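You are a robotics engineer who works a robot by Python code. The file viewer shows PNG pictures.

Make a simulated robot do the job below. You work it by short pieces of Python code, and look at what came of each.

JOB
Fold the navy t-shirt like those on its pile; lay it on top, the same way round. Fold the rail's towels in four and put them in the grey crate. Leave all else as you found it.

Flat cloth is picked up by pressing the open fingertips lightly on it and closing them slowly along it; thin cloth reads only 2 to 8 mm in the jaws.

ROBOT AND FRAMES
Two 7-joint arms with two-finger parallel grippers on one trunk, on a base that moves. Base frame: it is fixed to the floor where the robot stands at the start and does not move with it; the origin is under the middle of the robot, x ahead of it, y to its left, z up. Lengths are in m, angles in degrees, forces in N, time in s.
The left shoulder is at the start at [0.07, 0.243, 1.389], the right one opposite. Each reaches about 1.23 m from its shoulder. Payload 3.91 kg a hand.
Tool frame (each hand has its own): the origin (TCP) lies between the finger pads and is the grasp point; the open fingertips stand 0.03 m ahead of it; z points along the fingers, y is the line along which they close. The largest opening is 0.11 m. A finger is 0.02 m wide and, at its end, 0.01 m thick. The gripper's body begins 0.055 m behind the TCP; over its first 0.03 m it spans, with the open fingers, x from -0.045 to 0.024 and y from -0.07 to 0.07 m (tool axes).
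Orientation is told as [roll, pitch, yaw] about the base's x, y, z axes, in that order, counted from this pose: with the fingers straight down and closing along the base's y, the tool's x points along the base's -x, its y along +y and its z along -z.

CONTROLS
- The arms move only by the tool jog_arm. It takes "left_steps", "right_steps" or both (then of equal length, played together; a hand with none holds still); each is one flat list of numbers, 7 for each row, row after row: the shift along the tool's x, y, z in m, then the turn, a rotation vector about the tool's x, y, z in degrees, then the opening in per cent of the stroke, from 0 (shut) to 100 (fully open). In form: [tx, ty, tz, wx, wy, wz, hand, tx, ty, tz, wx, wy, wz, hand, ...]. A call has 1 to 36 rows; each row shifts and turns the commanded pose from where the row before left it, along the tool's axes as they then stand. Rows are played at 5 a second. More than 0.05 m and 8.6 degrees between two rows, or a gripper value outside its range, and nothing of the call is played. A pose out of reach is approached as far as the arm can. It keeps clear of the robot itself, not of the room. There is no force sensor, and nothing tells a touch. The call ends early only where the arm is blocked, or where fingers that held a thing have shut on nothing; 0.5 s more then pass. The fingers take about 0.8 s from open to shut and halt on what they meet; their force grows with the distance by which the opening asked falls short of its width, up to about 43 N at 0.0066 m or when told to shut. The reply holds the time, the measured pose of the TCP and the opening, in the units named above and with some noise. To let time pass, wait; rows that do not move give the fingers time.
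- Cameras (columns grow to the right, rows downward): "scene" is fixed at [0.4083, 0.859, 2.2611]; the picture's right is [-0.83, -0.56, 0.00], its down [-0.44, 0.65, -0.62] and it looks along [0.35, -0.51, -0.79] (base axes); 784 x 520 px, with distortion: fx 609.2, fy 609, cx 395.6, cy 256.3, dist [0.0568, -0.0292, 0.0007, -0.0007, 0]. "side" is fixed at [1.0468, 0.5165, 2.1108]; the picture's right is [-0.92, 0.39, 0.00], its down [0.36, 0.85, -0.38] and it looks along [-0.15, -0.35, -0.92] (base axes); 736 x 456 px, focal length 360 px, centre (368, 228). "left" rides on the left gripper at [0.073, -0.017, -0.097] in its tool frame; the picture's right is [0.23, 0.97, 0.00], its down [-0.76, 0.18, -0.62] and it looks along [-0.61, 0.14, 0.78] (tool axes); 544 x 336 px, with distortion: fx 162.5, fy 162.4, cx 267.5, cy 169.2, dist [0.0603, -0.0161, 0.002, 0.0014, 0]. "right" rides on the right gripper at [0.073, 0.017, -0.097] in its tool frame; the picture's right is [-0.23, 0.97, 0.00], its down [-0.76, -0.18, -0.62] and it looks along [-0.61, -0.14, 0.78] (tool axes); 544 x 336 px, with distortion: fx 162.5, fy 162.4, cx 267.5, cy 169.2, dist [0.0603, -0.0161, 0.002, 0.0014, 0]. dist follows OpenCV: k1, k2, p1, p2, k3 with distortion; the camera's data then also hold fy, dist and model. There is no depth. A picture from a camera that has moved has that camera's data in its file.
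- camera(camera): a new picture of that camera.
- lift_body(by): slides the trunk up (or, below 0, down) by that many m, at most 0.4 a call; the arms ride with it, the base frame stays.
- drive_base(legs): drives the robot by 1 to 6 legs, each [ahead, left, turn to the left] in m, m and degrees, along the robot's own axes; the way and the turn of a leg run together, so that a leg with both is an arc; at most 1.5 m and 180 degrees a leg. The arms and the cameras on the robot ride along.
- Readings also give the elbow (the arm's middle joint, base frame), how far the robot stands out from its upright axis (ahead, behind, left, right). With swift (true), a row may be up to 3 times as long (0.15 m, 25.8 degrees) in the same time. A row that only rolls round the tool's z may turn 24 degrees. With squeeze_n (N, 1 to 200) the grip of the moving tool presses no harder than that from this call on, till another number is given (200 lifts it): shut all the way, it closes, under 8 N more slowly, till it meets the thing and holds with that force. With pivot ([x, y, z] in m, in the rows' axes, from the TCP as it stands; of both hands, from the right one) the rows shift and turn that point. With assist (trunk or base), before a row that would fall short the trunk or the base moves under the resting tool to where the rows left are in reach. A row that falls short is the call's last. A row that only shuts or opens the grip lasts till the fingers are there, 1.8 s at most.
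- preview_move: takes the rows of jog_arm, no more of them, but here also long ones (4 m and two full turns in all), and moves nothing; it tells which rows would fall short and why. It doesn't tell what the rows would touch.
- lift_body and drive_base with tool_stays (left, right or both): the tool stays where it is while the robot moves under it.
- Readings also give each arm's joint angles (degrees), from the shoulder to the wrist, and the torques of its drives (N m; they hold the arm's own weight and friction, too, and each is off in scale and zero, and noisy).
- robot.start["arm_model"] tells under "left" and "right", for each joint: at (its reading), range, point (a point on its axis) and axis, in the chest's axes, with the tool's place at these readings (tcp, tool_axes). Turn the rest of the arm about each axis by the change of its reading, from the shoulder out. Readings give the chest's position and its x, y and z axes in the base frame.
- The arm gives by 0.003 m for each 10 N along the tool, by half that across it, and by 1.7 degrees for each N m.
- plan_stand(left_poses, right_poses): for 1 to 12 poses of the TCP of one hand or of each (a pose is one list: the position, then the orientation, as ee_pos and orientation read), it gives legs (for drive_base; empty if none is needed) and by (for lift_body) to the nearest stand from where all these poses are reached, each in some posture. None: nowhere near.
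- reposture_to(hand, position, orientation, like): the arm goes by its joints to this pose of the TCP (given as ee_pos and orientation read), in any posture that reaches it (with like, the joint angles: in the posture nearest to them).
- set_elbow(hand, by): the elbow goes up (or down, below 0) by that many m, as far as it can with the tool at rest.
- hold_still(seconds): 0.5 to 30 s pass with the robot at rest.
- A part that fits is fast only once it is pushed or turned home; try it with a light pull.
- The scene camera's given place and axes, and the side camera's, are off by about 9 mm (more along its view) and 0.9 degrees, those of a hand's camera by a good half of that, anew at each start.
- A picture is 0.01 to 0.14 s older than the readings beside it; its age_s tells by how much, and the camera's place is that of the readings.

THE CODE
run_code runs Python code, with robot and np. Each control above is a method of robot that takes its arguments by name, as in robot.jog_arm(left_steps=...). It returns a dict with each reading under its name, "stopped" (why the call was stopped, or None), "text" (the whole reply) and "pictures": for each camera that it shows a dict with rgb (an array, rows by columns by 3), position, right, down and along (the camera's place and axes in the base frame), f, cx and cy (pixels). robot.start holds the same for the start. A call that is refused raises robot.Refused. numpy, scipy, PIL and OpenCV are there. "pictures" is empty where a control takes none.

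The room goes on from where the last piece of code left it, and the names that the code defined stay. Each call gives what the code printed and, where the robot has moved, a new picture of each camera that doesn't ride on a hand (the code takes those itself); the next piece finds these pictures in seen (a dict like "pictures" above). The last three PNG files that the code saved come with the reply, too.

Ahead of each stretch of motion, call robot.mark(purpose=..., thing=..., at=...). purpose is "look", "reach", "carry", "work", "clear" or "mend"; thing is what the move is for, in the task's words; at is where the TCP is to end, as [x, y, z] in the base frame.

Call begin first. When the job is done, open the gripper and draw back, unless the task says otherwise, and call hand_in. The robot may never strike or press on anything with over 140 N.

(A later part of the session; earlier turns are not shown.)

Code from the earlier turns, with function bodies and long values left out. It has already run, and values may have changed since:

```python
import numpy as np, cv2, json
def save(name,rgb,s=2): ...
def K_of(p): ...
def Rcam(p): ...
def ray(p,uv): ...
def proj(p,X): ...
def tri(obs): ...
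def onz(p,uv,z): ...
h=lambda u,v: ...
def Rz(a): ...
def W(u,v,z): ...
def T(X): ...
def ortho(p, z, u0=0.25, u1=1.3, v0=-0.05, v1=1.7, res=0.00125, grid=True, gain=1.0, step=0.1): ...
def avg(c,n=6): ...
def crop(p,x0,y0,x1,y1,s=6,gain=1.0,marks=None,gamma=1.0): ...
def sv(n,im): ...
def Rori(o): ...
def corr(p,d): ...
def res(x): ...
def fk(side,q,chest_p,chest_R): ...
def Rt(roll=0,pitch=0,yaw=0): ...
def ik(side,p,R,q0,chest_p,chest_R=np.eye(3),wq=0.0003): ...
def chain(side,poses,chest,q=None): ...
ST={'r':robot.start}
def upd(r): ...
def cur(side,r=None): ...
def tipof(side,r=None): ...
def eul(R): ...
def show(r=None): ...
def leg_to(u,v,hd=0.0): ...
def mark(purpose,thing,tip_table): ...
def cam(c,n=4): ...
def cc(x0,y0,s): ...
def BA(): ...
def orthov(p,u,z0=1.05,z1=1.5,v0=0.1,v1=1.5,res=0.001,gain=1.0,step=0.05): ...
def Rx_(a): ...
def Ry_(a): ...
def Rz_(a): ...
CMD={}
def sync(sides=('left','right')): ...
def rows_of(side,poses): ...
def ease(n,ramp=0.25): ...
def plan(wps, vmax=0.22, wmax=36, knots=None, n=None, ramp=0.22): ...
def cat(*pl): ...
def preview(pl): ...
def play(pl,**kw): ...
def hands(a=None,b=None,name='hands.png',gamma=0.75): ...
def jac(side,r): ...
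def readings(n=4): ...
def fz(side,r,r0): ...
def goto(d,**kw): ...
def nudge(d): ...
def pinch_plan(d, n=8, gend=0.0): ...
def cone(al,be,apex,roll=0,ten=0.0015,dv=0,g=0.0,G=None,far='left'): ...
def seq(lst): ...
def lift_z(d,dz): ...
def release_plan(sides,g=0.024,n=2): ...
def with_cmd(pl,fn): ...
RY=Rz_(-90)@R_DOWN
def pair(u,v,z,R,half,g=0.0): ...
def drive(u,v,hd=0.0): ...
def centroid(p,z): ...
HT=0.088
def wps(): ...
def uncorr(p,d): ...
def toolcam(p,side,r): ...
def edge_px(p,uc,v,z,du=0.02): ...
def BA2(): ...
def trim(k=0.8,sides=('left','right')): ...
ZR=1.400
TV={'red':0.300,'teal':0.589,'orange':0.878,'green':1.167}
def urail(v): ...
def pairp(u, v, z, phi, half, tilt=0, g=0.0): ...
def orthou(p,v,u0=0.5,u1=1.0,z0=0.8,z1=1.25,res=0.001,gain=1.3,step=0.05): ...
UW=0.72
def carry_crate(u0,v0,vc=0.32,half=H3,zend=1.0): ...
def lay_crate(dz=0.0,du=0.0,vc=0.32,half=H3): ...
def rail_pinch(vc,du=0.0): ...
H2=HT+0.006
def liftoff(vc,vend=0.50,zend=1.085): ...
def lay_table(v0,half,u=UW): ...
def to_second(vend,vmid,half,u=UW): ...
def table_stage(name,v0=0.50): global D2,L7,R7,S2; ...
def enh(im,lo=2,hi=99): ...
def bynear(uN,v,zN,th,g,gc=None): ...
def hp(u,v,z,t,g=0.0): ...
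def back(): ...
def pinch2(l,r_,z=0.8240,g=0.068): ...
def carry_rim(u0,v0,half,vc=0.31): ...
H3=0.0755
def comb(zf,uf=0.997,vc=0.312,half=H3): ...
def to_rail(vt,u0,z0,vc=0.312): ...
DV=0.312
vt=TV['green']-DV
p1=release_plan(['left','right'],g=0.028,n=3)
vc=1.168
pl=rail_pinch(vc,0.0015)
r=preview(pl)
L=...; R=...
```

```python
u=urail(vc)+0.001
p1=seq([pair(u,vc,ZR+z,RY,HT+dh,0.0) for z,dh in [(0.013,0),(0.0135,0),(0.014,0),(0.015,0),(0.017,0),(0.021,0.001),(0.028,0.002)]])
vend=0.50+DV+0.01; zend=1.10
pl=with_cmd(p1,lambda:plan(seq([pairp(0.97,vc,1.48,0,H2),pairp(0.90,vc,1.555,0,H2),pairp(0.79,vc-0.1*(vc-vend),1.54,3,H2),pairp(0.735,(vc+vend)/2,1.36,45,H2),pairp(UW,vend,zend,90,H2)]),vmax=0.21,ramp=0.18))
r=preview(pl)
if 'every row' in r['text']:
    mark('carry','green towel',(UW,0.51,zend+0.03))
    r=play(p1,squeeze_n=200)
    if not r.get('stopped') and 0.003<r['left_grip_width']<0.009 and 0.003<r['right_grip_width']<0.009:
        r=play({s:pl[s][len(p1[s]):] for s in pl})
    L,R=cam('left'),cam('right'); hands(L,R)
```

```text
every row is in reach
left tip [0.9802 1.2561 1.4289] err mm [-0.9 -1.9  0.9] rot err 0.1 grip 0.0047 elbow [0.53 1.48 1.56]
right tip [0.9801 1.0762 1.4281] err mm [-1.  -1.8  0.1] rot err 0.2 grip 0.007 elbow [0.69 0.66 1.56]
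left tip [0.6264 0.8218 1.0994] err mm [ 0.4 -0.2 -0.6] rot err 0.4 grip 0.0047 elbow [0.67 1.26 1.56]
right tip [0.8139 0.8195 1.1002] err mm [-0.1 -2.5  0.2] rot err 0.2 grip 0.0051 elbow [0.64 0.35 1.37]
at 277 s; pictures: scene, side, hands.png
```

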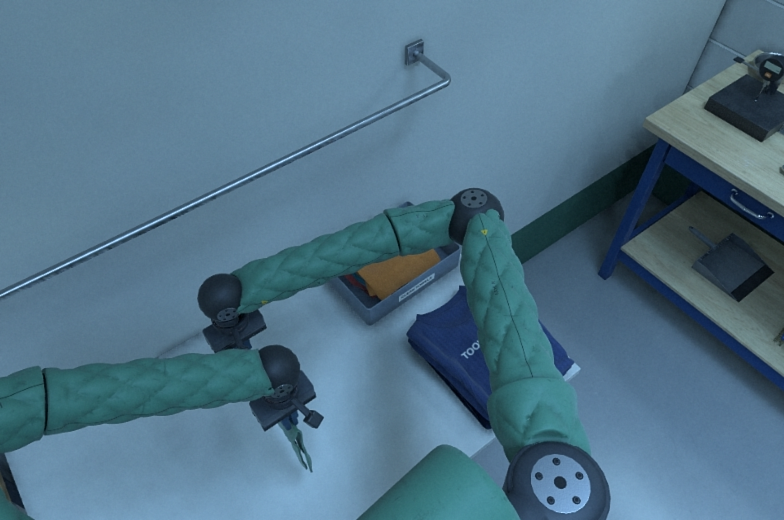

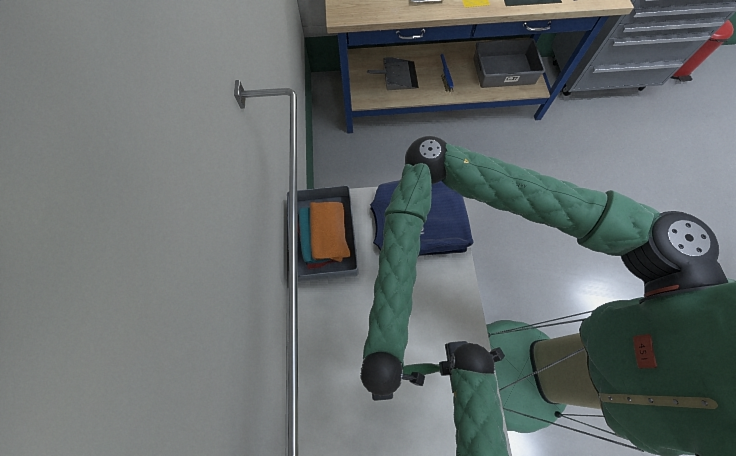

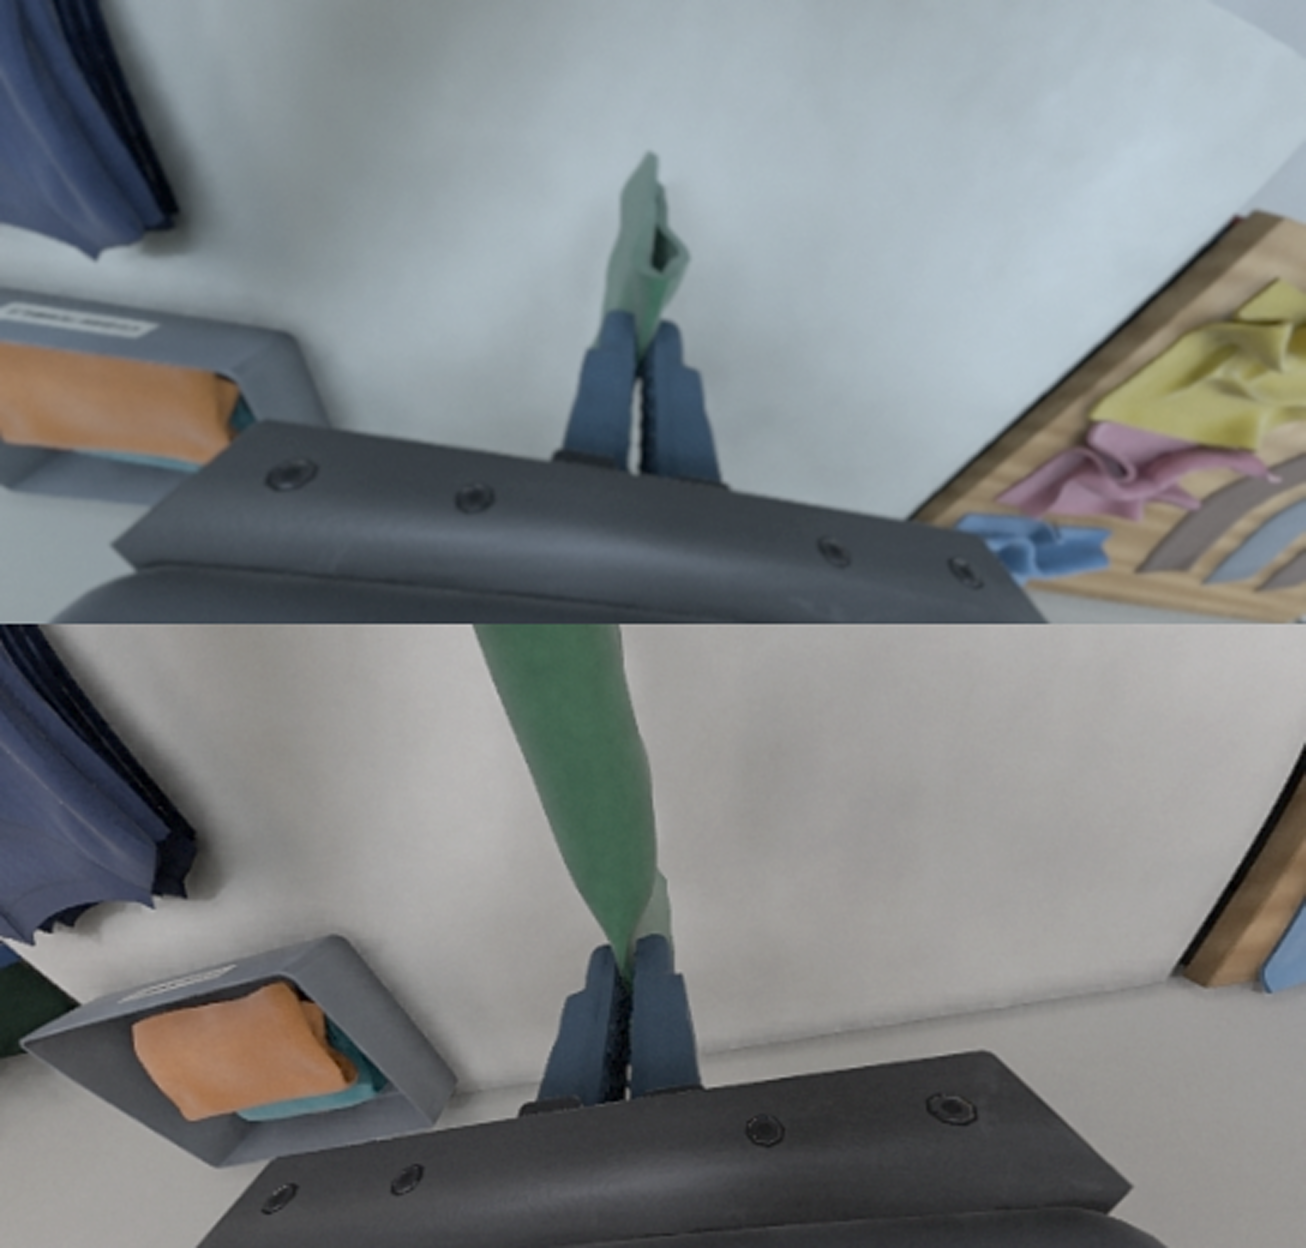

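```python
R0=cam('right',6); D0=cam('side',6)
drive(0.102,0.558,0.0)
S,D=cam('scene',6),cam('side',6); L,R=cam('left'),cam('right'); hands(L,R)
sv('a.png',np.hstack([ortho(p,0.885,0.82,1.12,0.12,0.52,0.0007,step=0.05,gain=1.3) for p in (D0,R0,R)]))
sv('b.png',np.hstack([crop(S,340,280,460,410,s=6,gain=1.5),crop(L,210,50,330,180,s=6,gain=1.2)]))
```

```text
left tip [0.6219 0.5037 1.0992] eul [0.2 0.1 0.1] grip 0.0047 q [111.0, 19.8, -118.4, 127.6, 93.4, -62.1, 102.4] tq [44.07, -0.3, 15.18, -3.67, 0.31, 0.11, 0.13] elbow [0.66 0.94 1.56]
right tip [0.8096 0.5017 1.1004] eul [0.1 0.1 0.1] grip 0.0051 q [87.9, 34.5, -94.2, 109.9, -93.9, 85.3, -104.6] tq [45.22, -3.23, 19.8, 0.77, -0.36, -0.09, 0.52] elbow [0.64 0.03 1.37]
t 279.9 base [0.0987 0.549 ] -0.1999999999999993 chest [0.1153 0.5493 1.3884]
at 282 s; pictures: scene, side, hands.png, a.png, b.png
```

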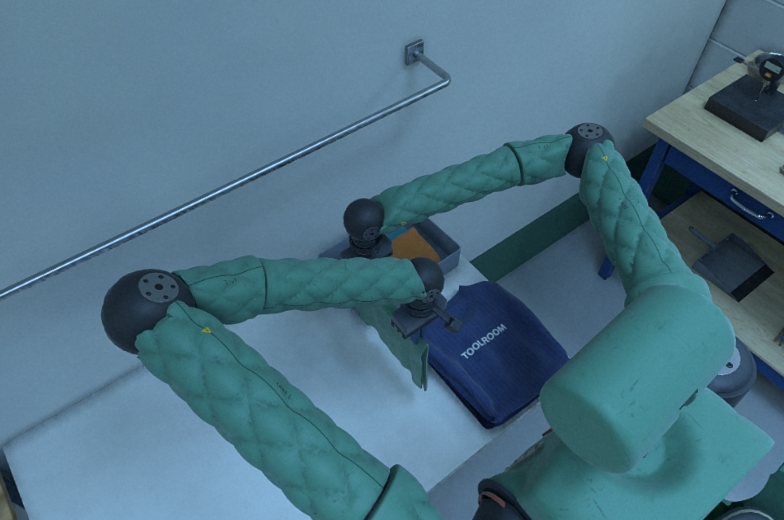

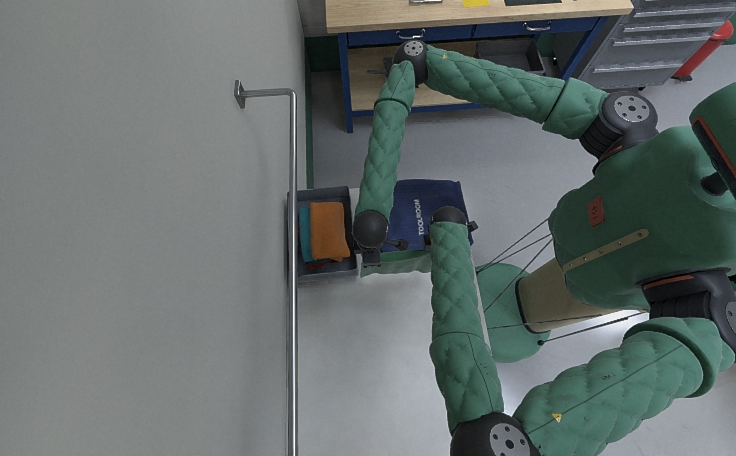

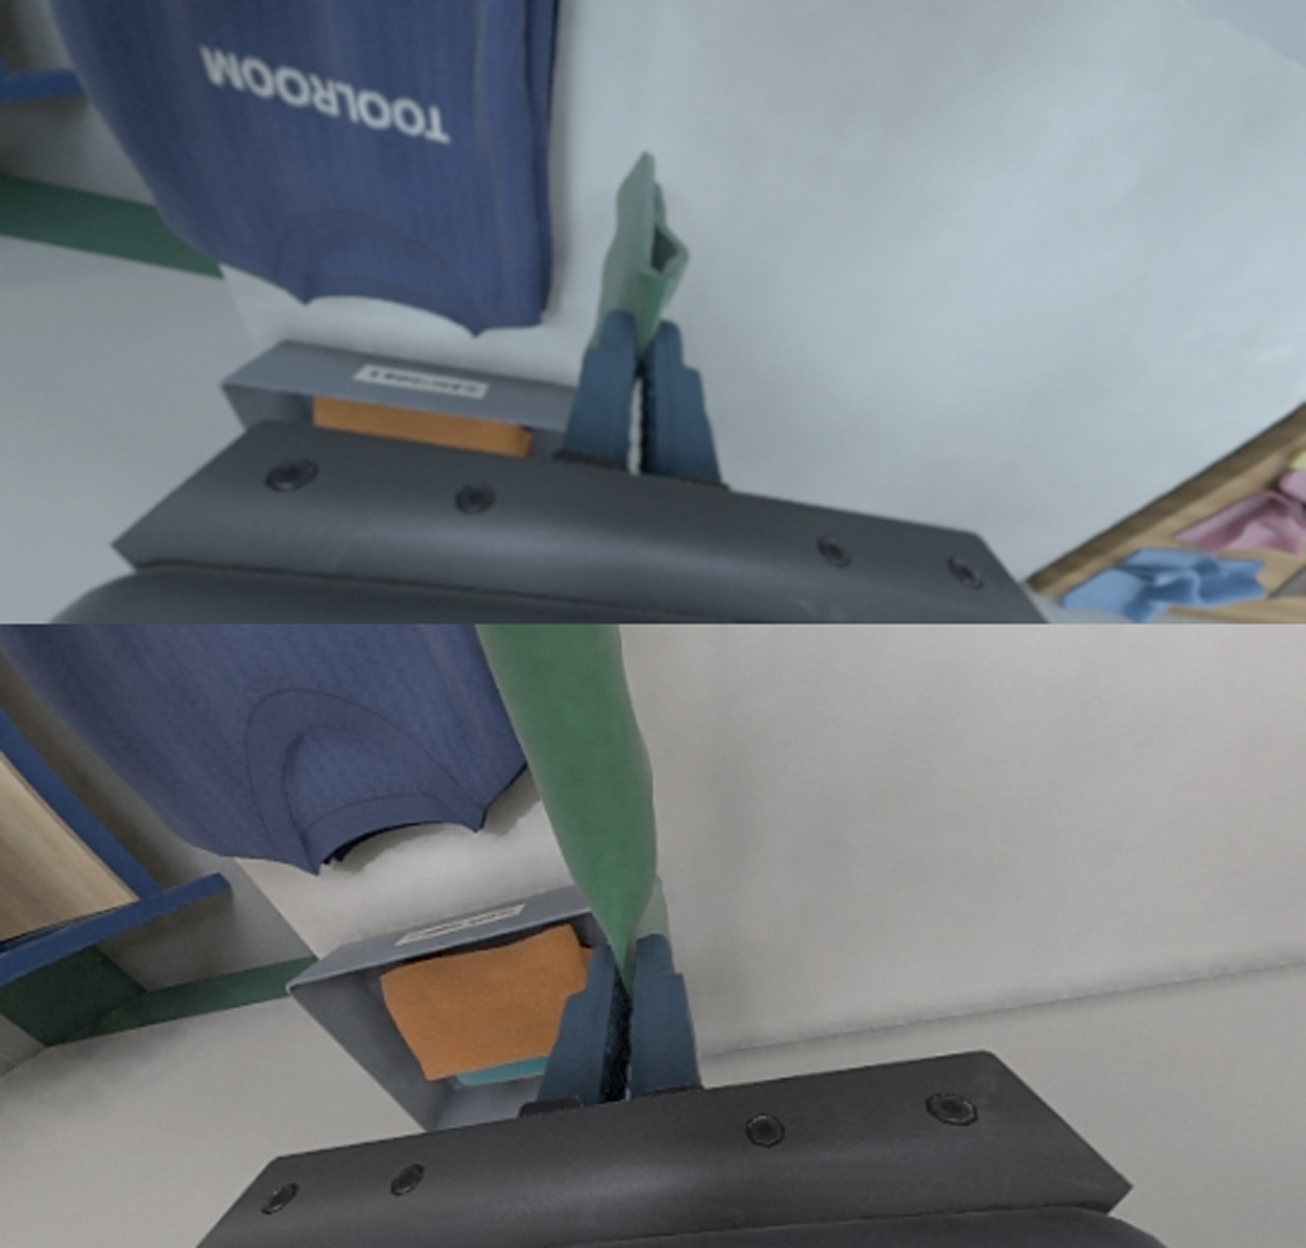

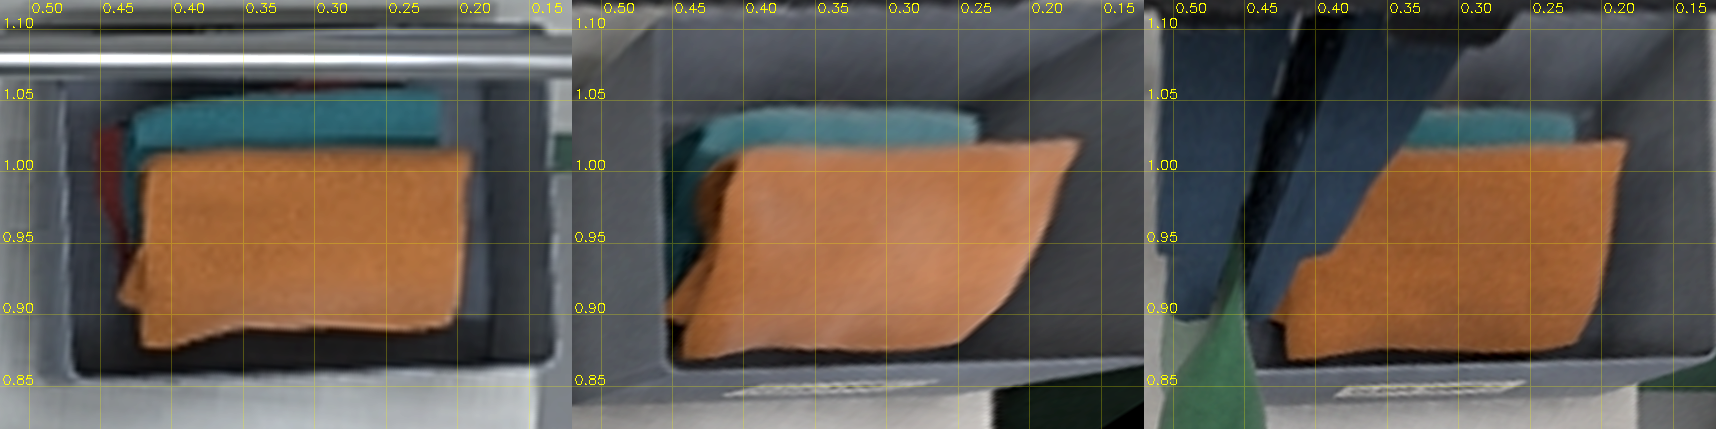

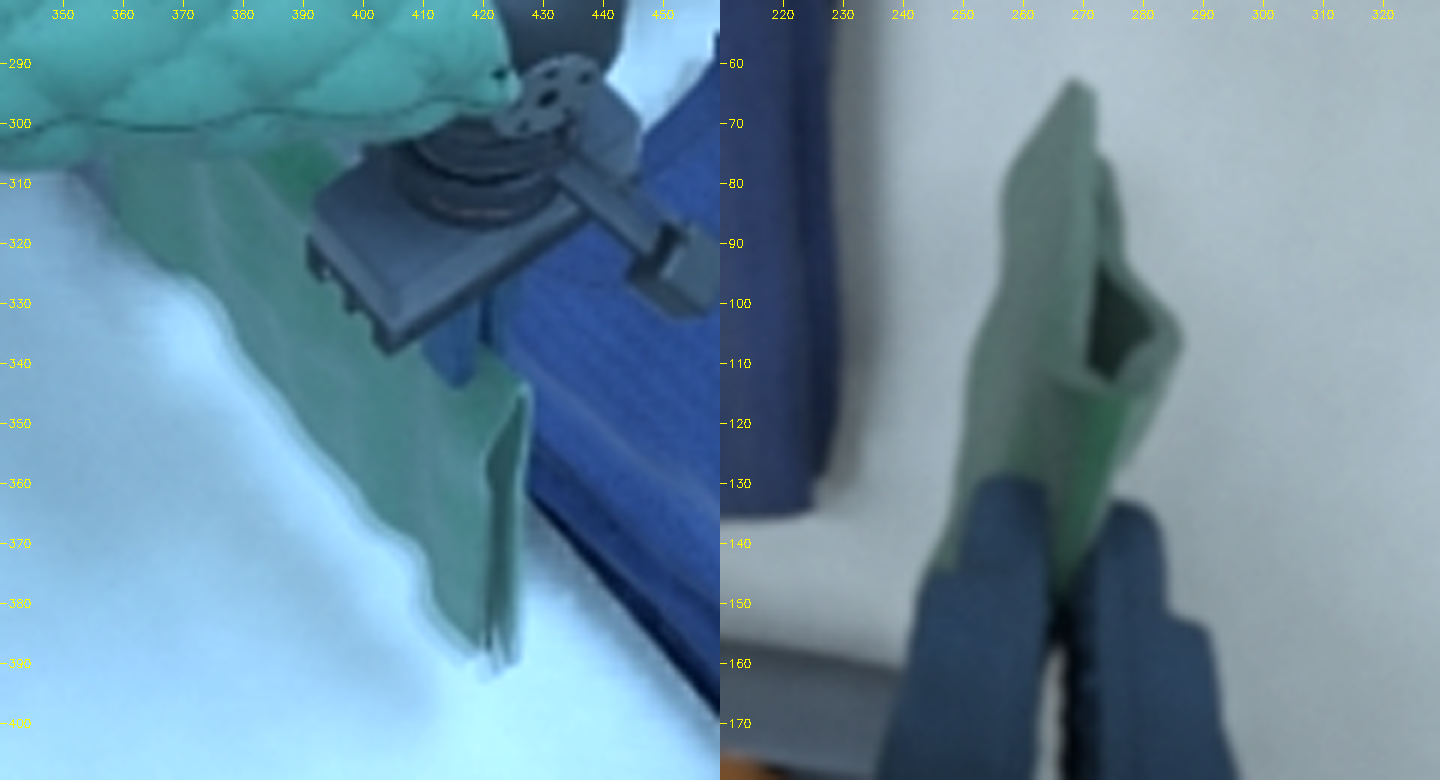

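```python
print(CMD['left'][2],CMD['right'][2])
S=cam('scene',3); L=cam('left',3)
sv('b.png',np.hstack([crop(S,340,280,460,410,s=6,gain=1.5),crop(L,210,50,330,180,s=6,gain=1.2)]))
X,e=tri([(S,(425,390)),(L,(268,62))]); print(T(X),e)
```

```text
0.0 0.0
[0.5848 0.4984 0.9008] [0.0012, 0.0012]
at 282 s; pictures: b.png
```

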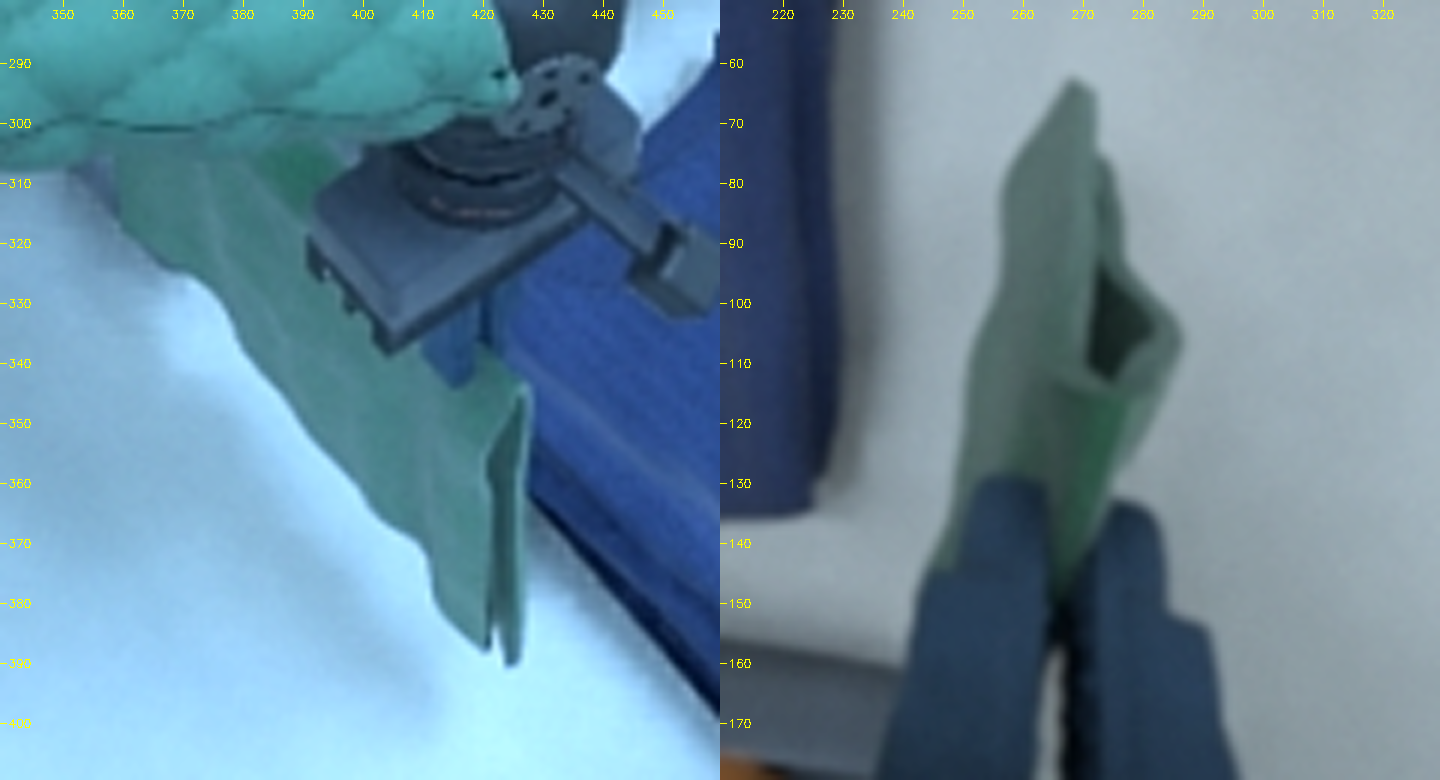

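```python
table_stage('green towel',v0=0.50)
```

```text
every row is in reach
left tip [0.6262 0.7921 0.8381] err mm [ 0.2 -2.9  0.1] rot err 0.4 grip 0.0254 elbow [0.44 1.26 1.32]
right tip [0.8139 0.7922 0.8373] err mm [-0.1 -2.8 -0.7] rot err 0.4 grip 0.0257 elbow [0.67 0.43 1.23]
left tip [0.7201 0.7768 0.862 ] err mm [ 0.1 -3.2  0. ] rot err 0.2 grip 0.0686 elbow [0.56 1.17 1.36]
right tip [0.7201 0.6172 0.8618] err mm [ 0.1 -2.8 -0.2] rot err 0.3 grip 0.0686 elbow [0.64 0.13 1.19]
at 291 s; pictures: scene, side, hands.png, a.png
```

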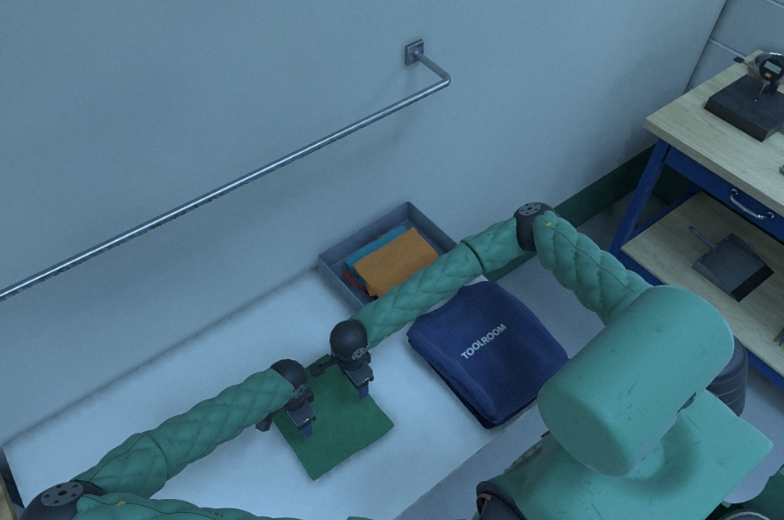

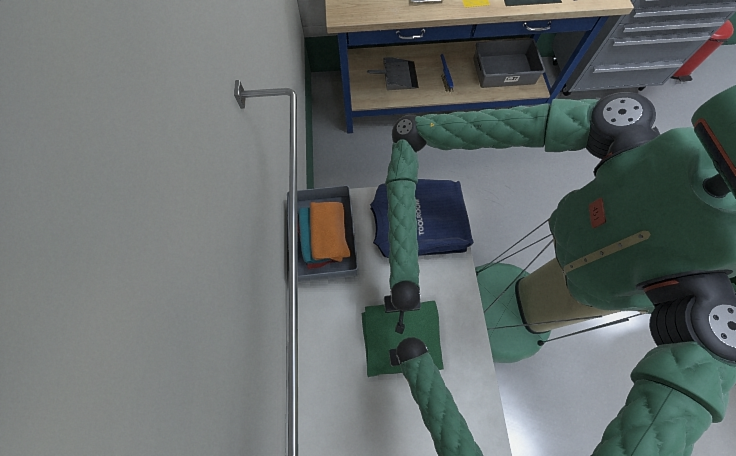

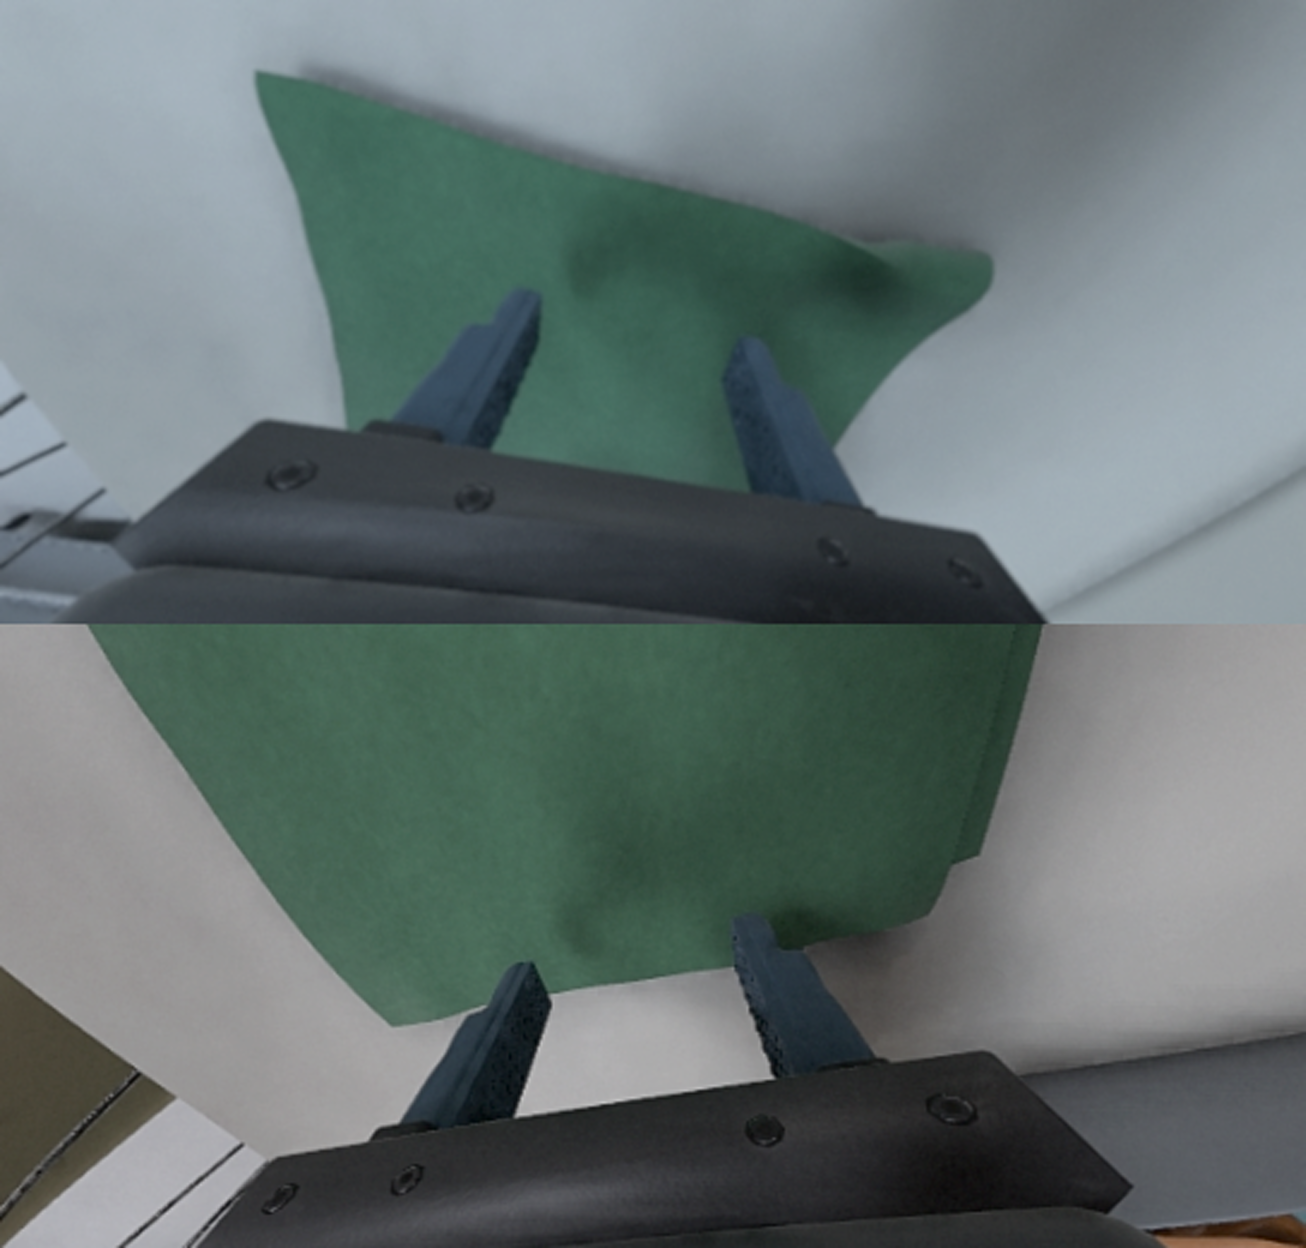

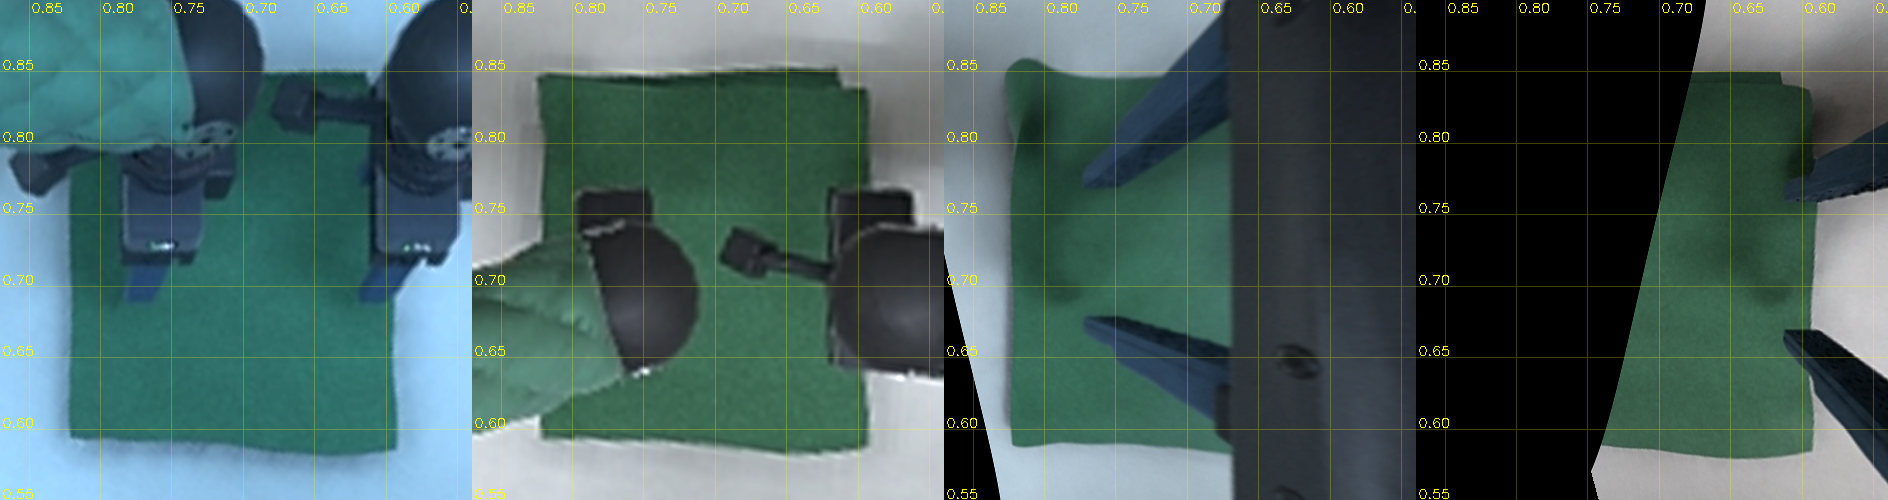

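```python
trim(0.8)
pl=pinch2((0.7188,0.783),(0.7185,0.634))
r=preview(pl)
if 'every row' in r['text']:
    mark('reach','green towel',(0.7187,0.7085,0.854))
    play(pl)
    L,R=cam('left'),cam('right'); hands(L,R)
    S2,D2=cam('scene'),cam('side')
    sv('a.png',np.hstack([ortho(p,0.828,0.55,0.90,0.54,0.87,0.0007,step=0.05,gain=1.3) for p in (S2,D2,L,R)]))
```

```text
every row is in reach
left tip [0.7189 0.7821 0.8265] err mm [ 0.1 -0.9  2.5] rot err 0.2 grip 0.009 elbow [0.56 1.17 1.33]
right tip [0.7186 0.6347 0.8269] err mm [0.1 0.7 2.9] rot err 0.4 grip 0.0105 elbow [0.64 0.15 1.17]
at 295 s; pictures: scene, side, hands.png, a.png
```

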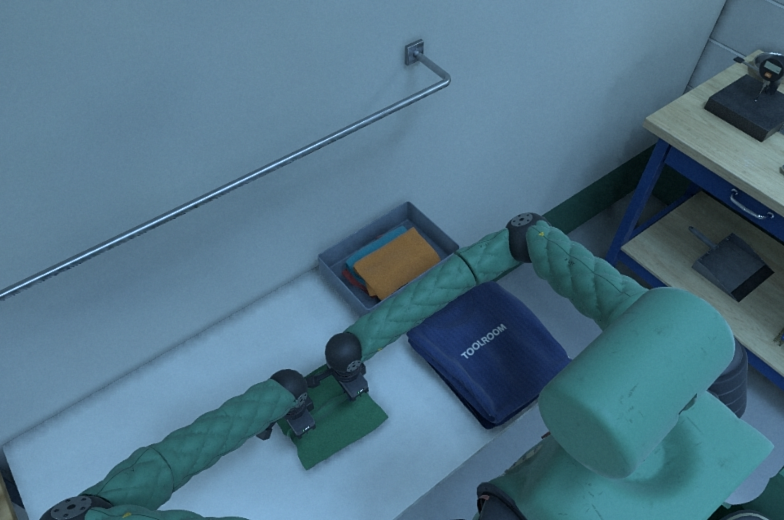

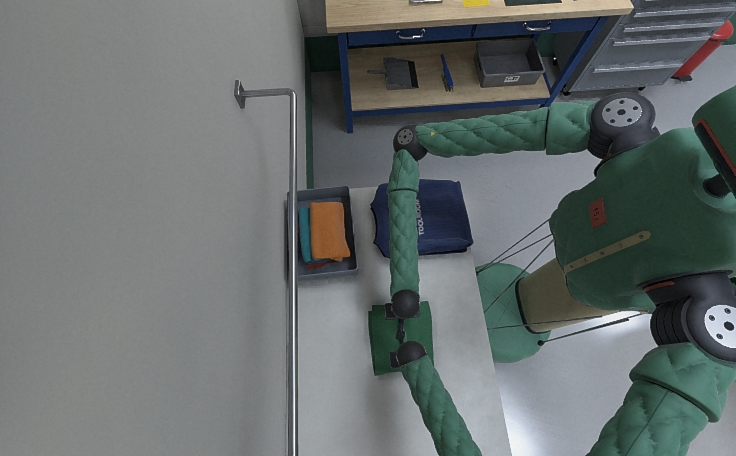

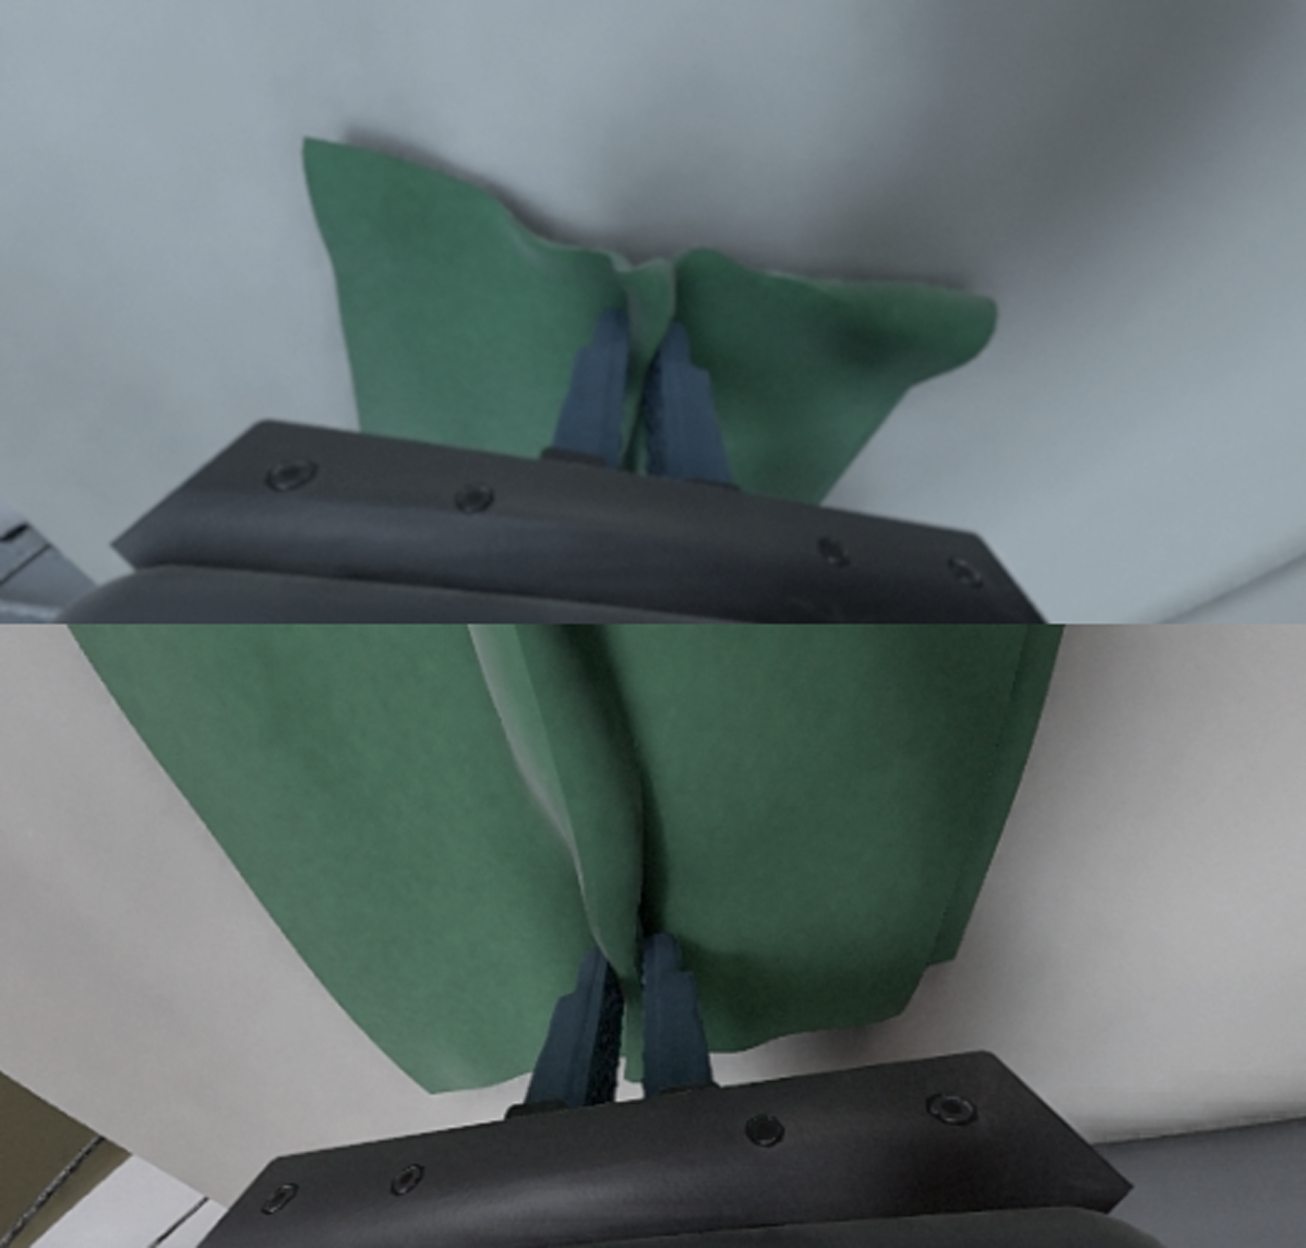

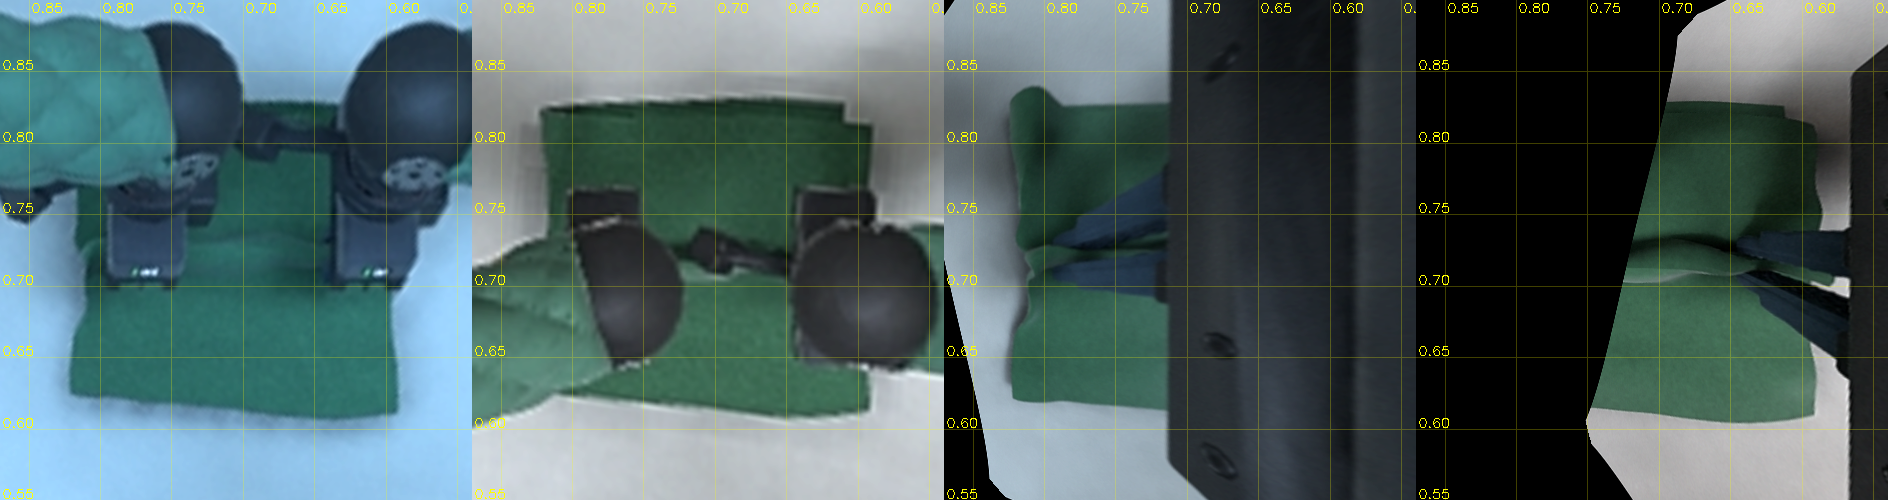

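```python
u0,v0=0.7187,0.7085
path=[(u0,v0,0.87,0),(u0+0.005,v0-0.02,0.975,3),(0.755,0.52,1.035,14),(0.79,0.36,1.03,26),(0.803,0.330,1.005,30)]
pl=plan(seq([pairp(u,v,z,0,H3,t) for u,v,z,t in path]),vmax=0.2)
r=preview(pl)
if 'every row' in r['text']:
    mark('carry','green towel',(1.016,0.315,0.935))
    play(pl)
    S,D=cam('scene',4),cam('side',4)
    L,R=cam('left'),cam('right'); hands(L,R)
    a=crop(S,340,220,480,340,s=6,gain=1.5); c=crop(L,210,60,360,180,s=6,gain=1.3)
    sv('a.png',np.hstack([a,c]))
```

```text
every row is in reach
left tip [0.8019 0.4021 1.0047] err mm [-1.1 -3.4 -0.3] rot err 0.3 grip 0.0082 elbow [0.71 0.85 1.35]
right tip [0.8024 0.2513 1.0048] err mm [-0.6 -3.2 -0.2] rot err 0.2 grip 0.0097 elbow [ 0.54 -0.08  1.29]
at 299 s; pictures: scene, side, hands.png, a.png
```

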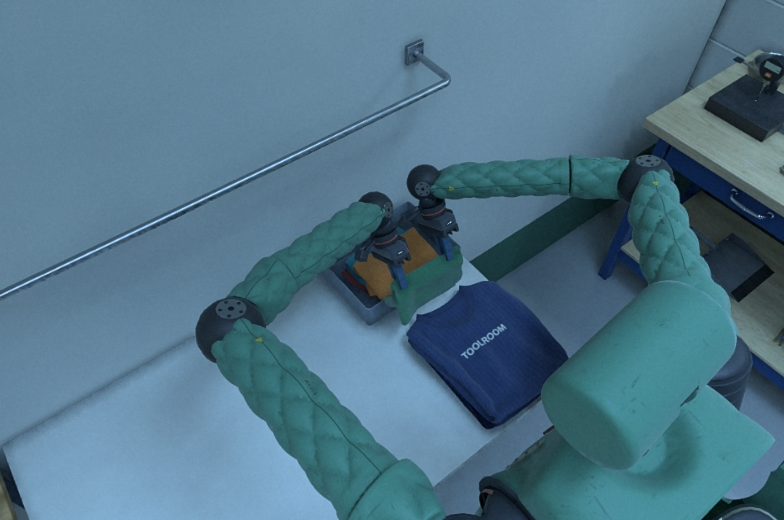

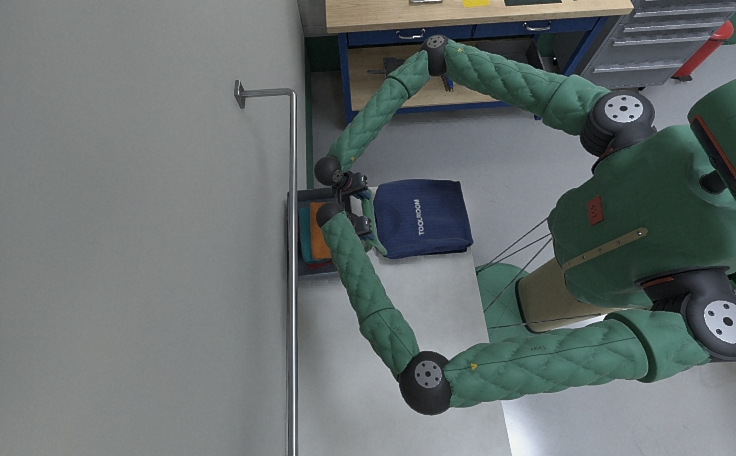

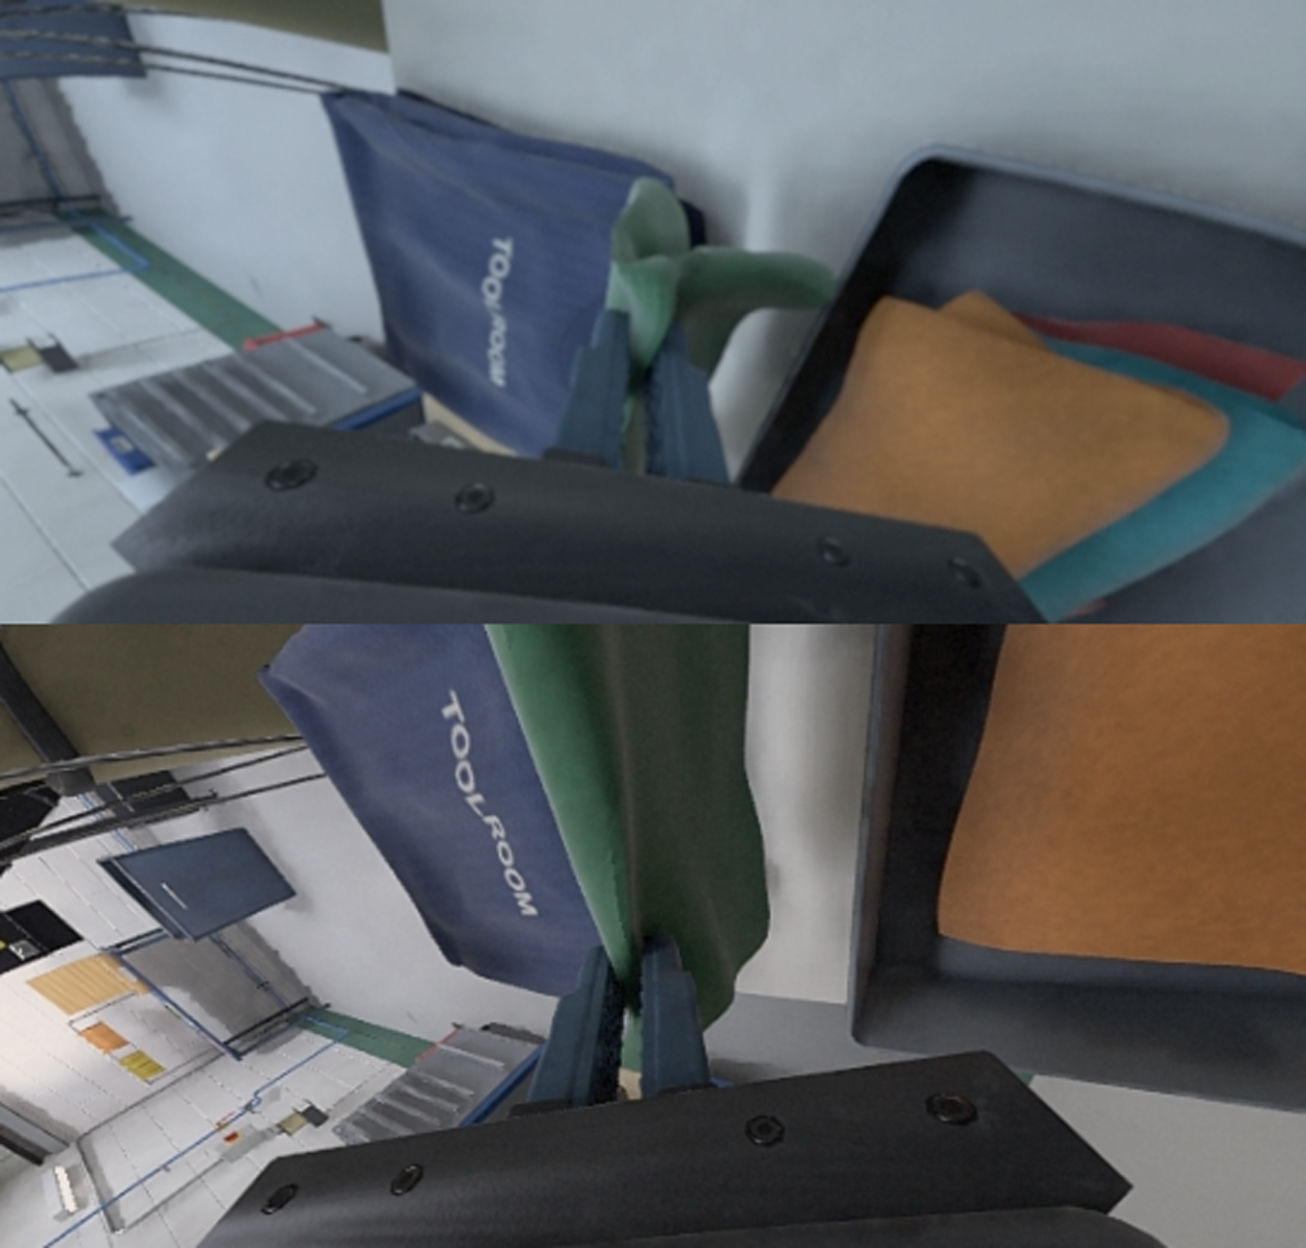

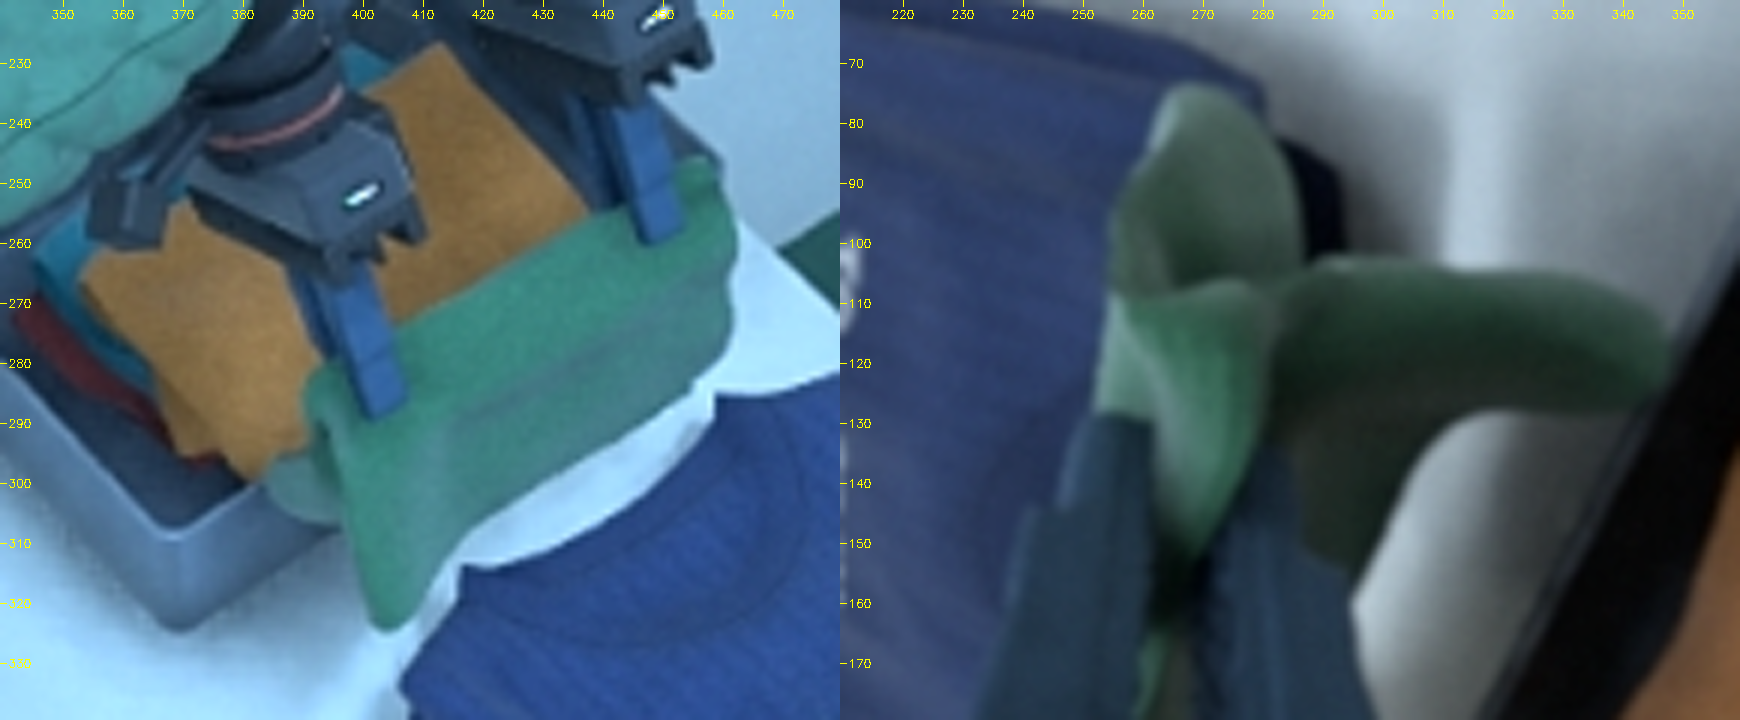

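```python
path=[(0.797,0.333,0.992,32),(0.802,0.335,0.980,32),(0.830,0.331,0.970,30),(0.868,0.325,0.958,26),(0.915,0.319,0.946,21),(0.963,0.317,0.932,15),(1.006,0.317,0.904,10)]
pl=plan(seq([pairp(u,v,z,0,H3,t) for u,v,z,t in path]),vmax=0.09)
r=preview(pl)
if 'every row' in r['text']:
    play(pl)
    S,D=cam('scene',4),cam('side',4)
    L,R=cam('left'),cam('right'); hands(L,R)
    sv('a.png',np.hstack([ortho(p,0.895,0.82,1.12,0.12,0.52,0.0008,step=0.05,gain=1.3) for p in (S,D,L,R)]))
```

```text
every row is in reach
left tip [1.0053 0.3896 0.9045] err mm [-0.7 -2.9  0.5] rot err 0.3 grip 0.0082 elbow [0.7  0.73 1.3 ]
right tip [1.0055 0.2394 0.9043] err mm [-0.5 -2.1  0.3] rot err 0.4 grip 0.0097 elbow [0.6  0.01 1.25]
at 303 s; pictures: scene, side, hands.png, a.png
```

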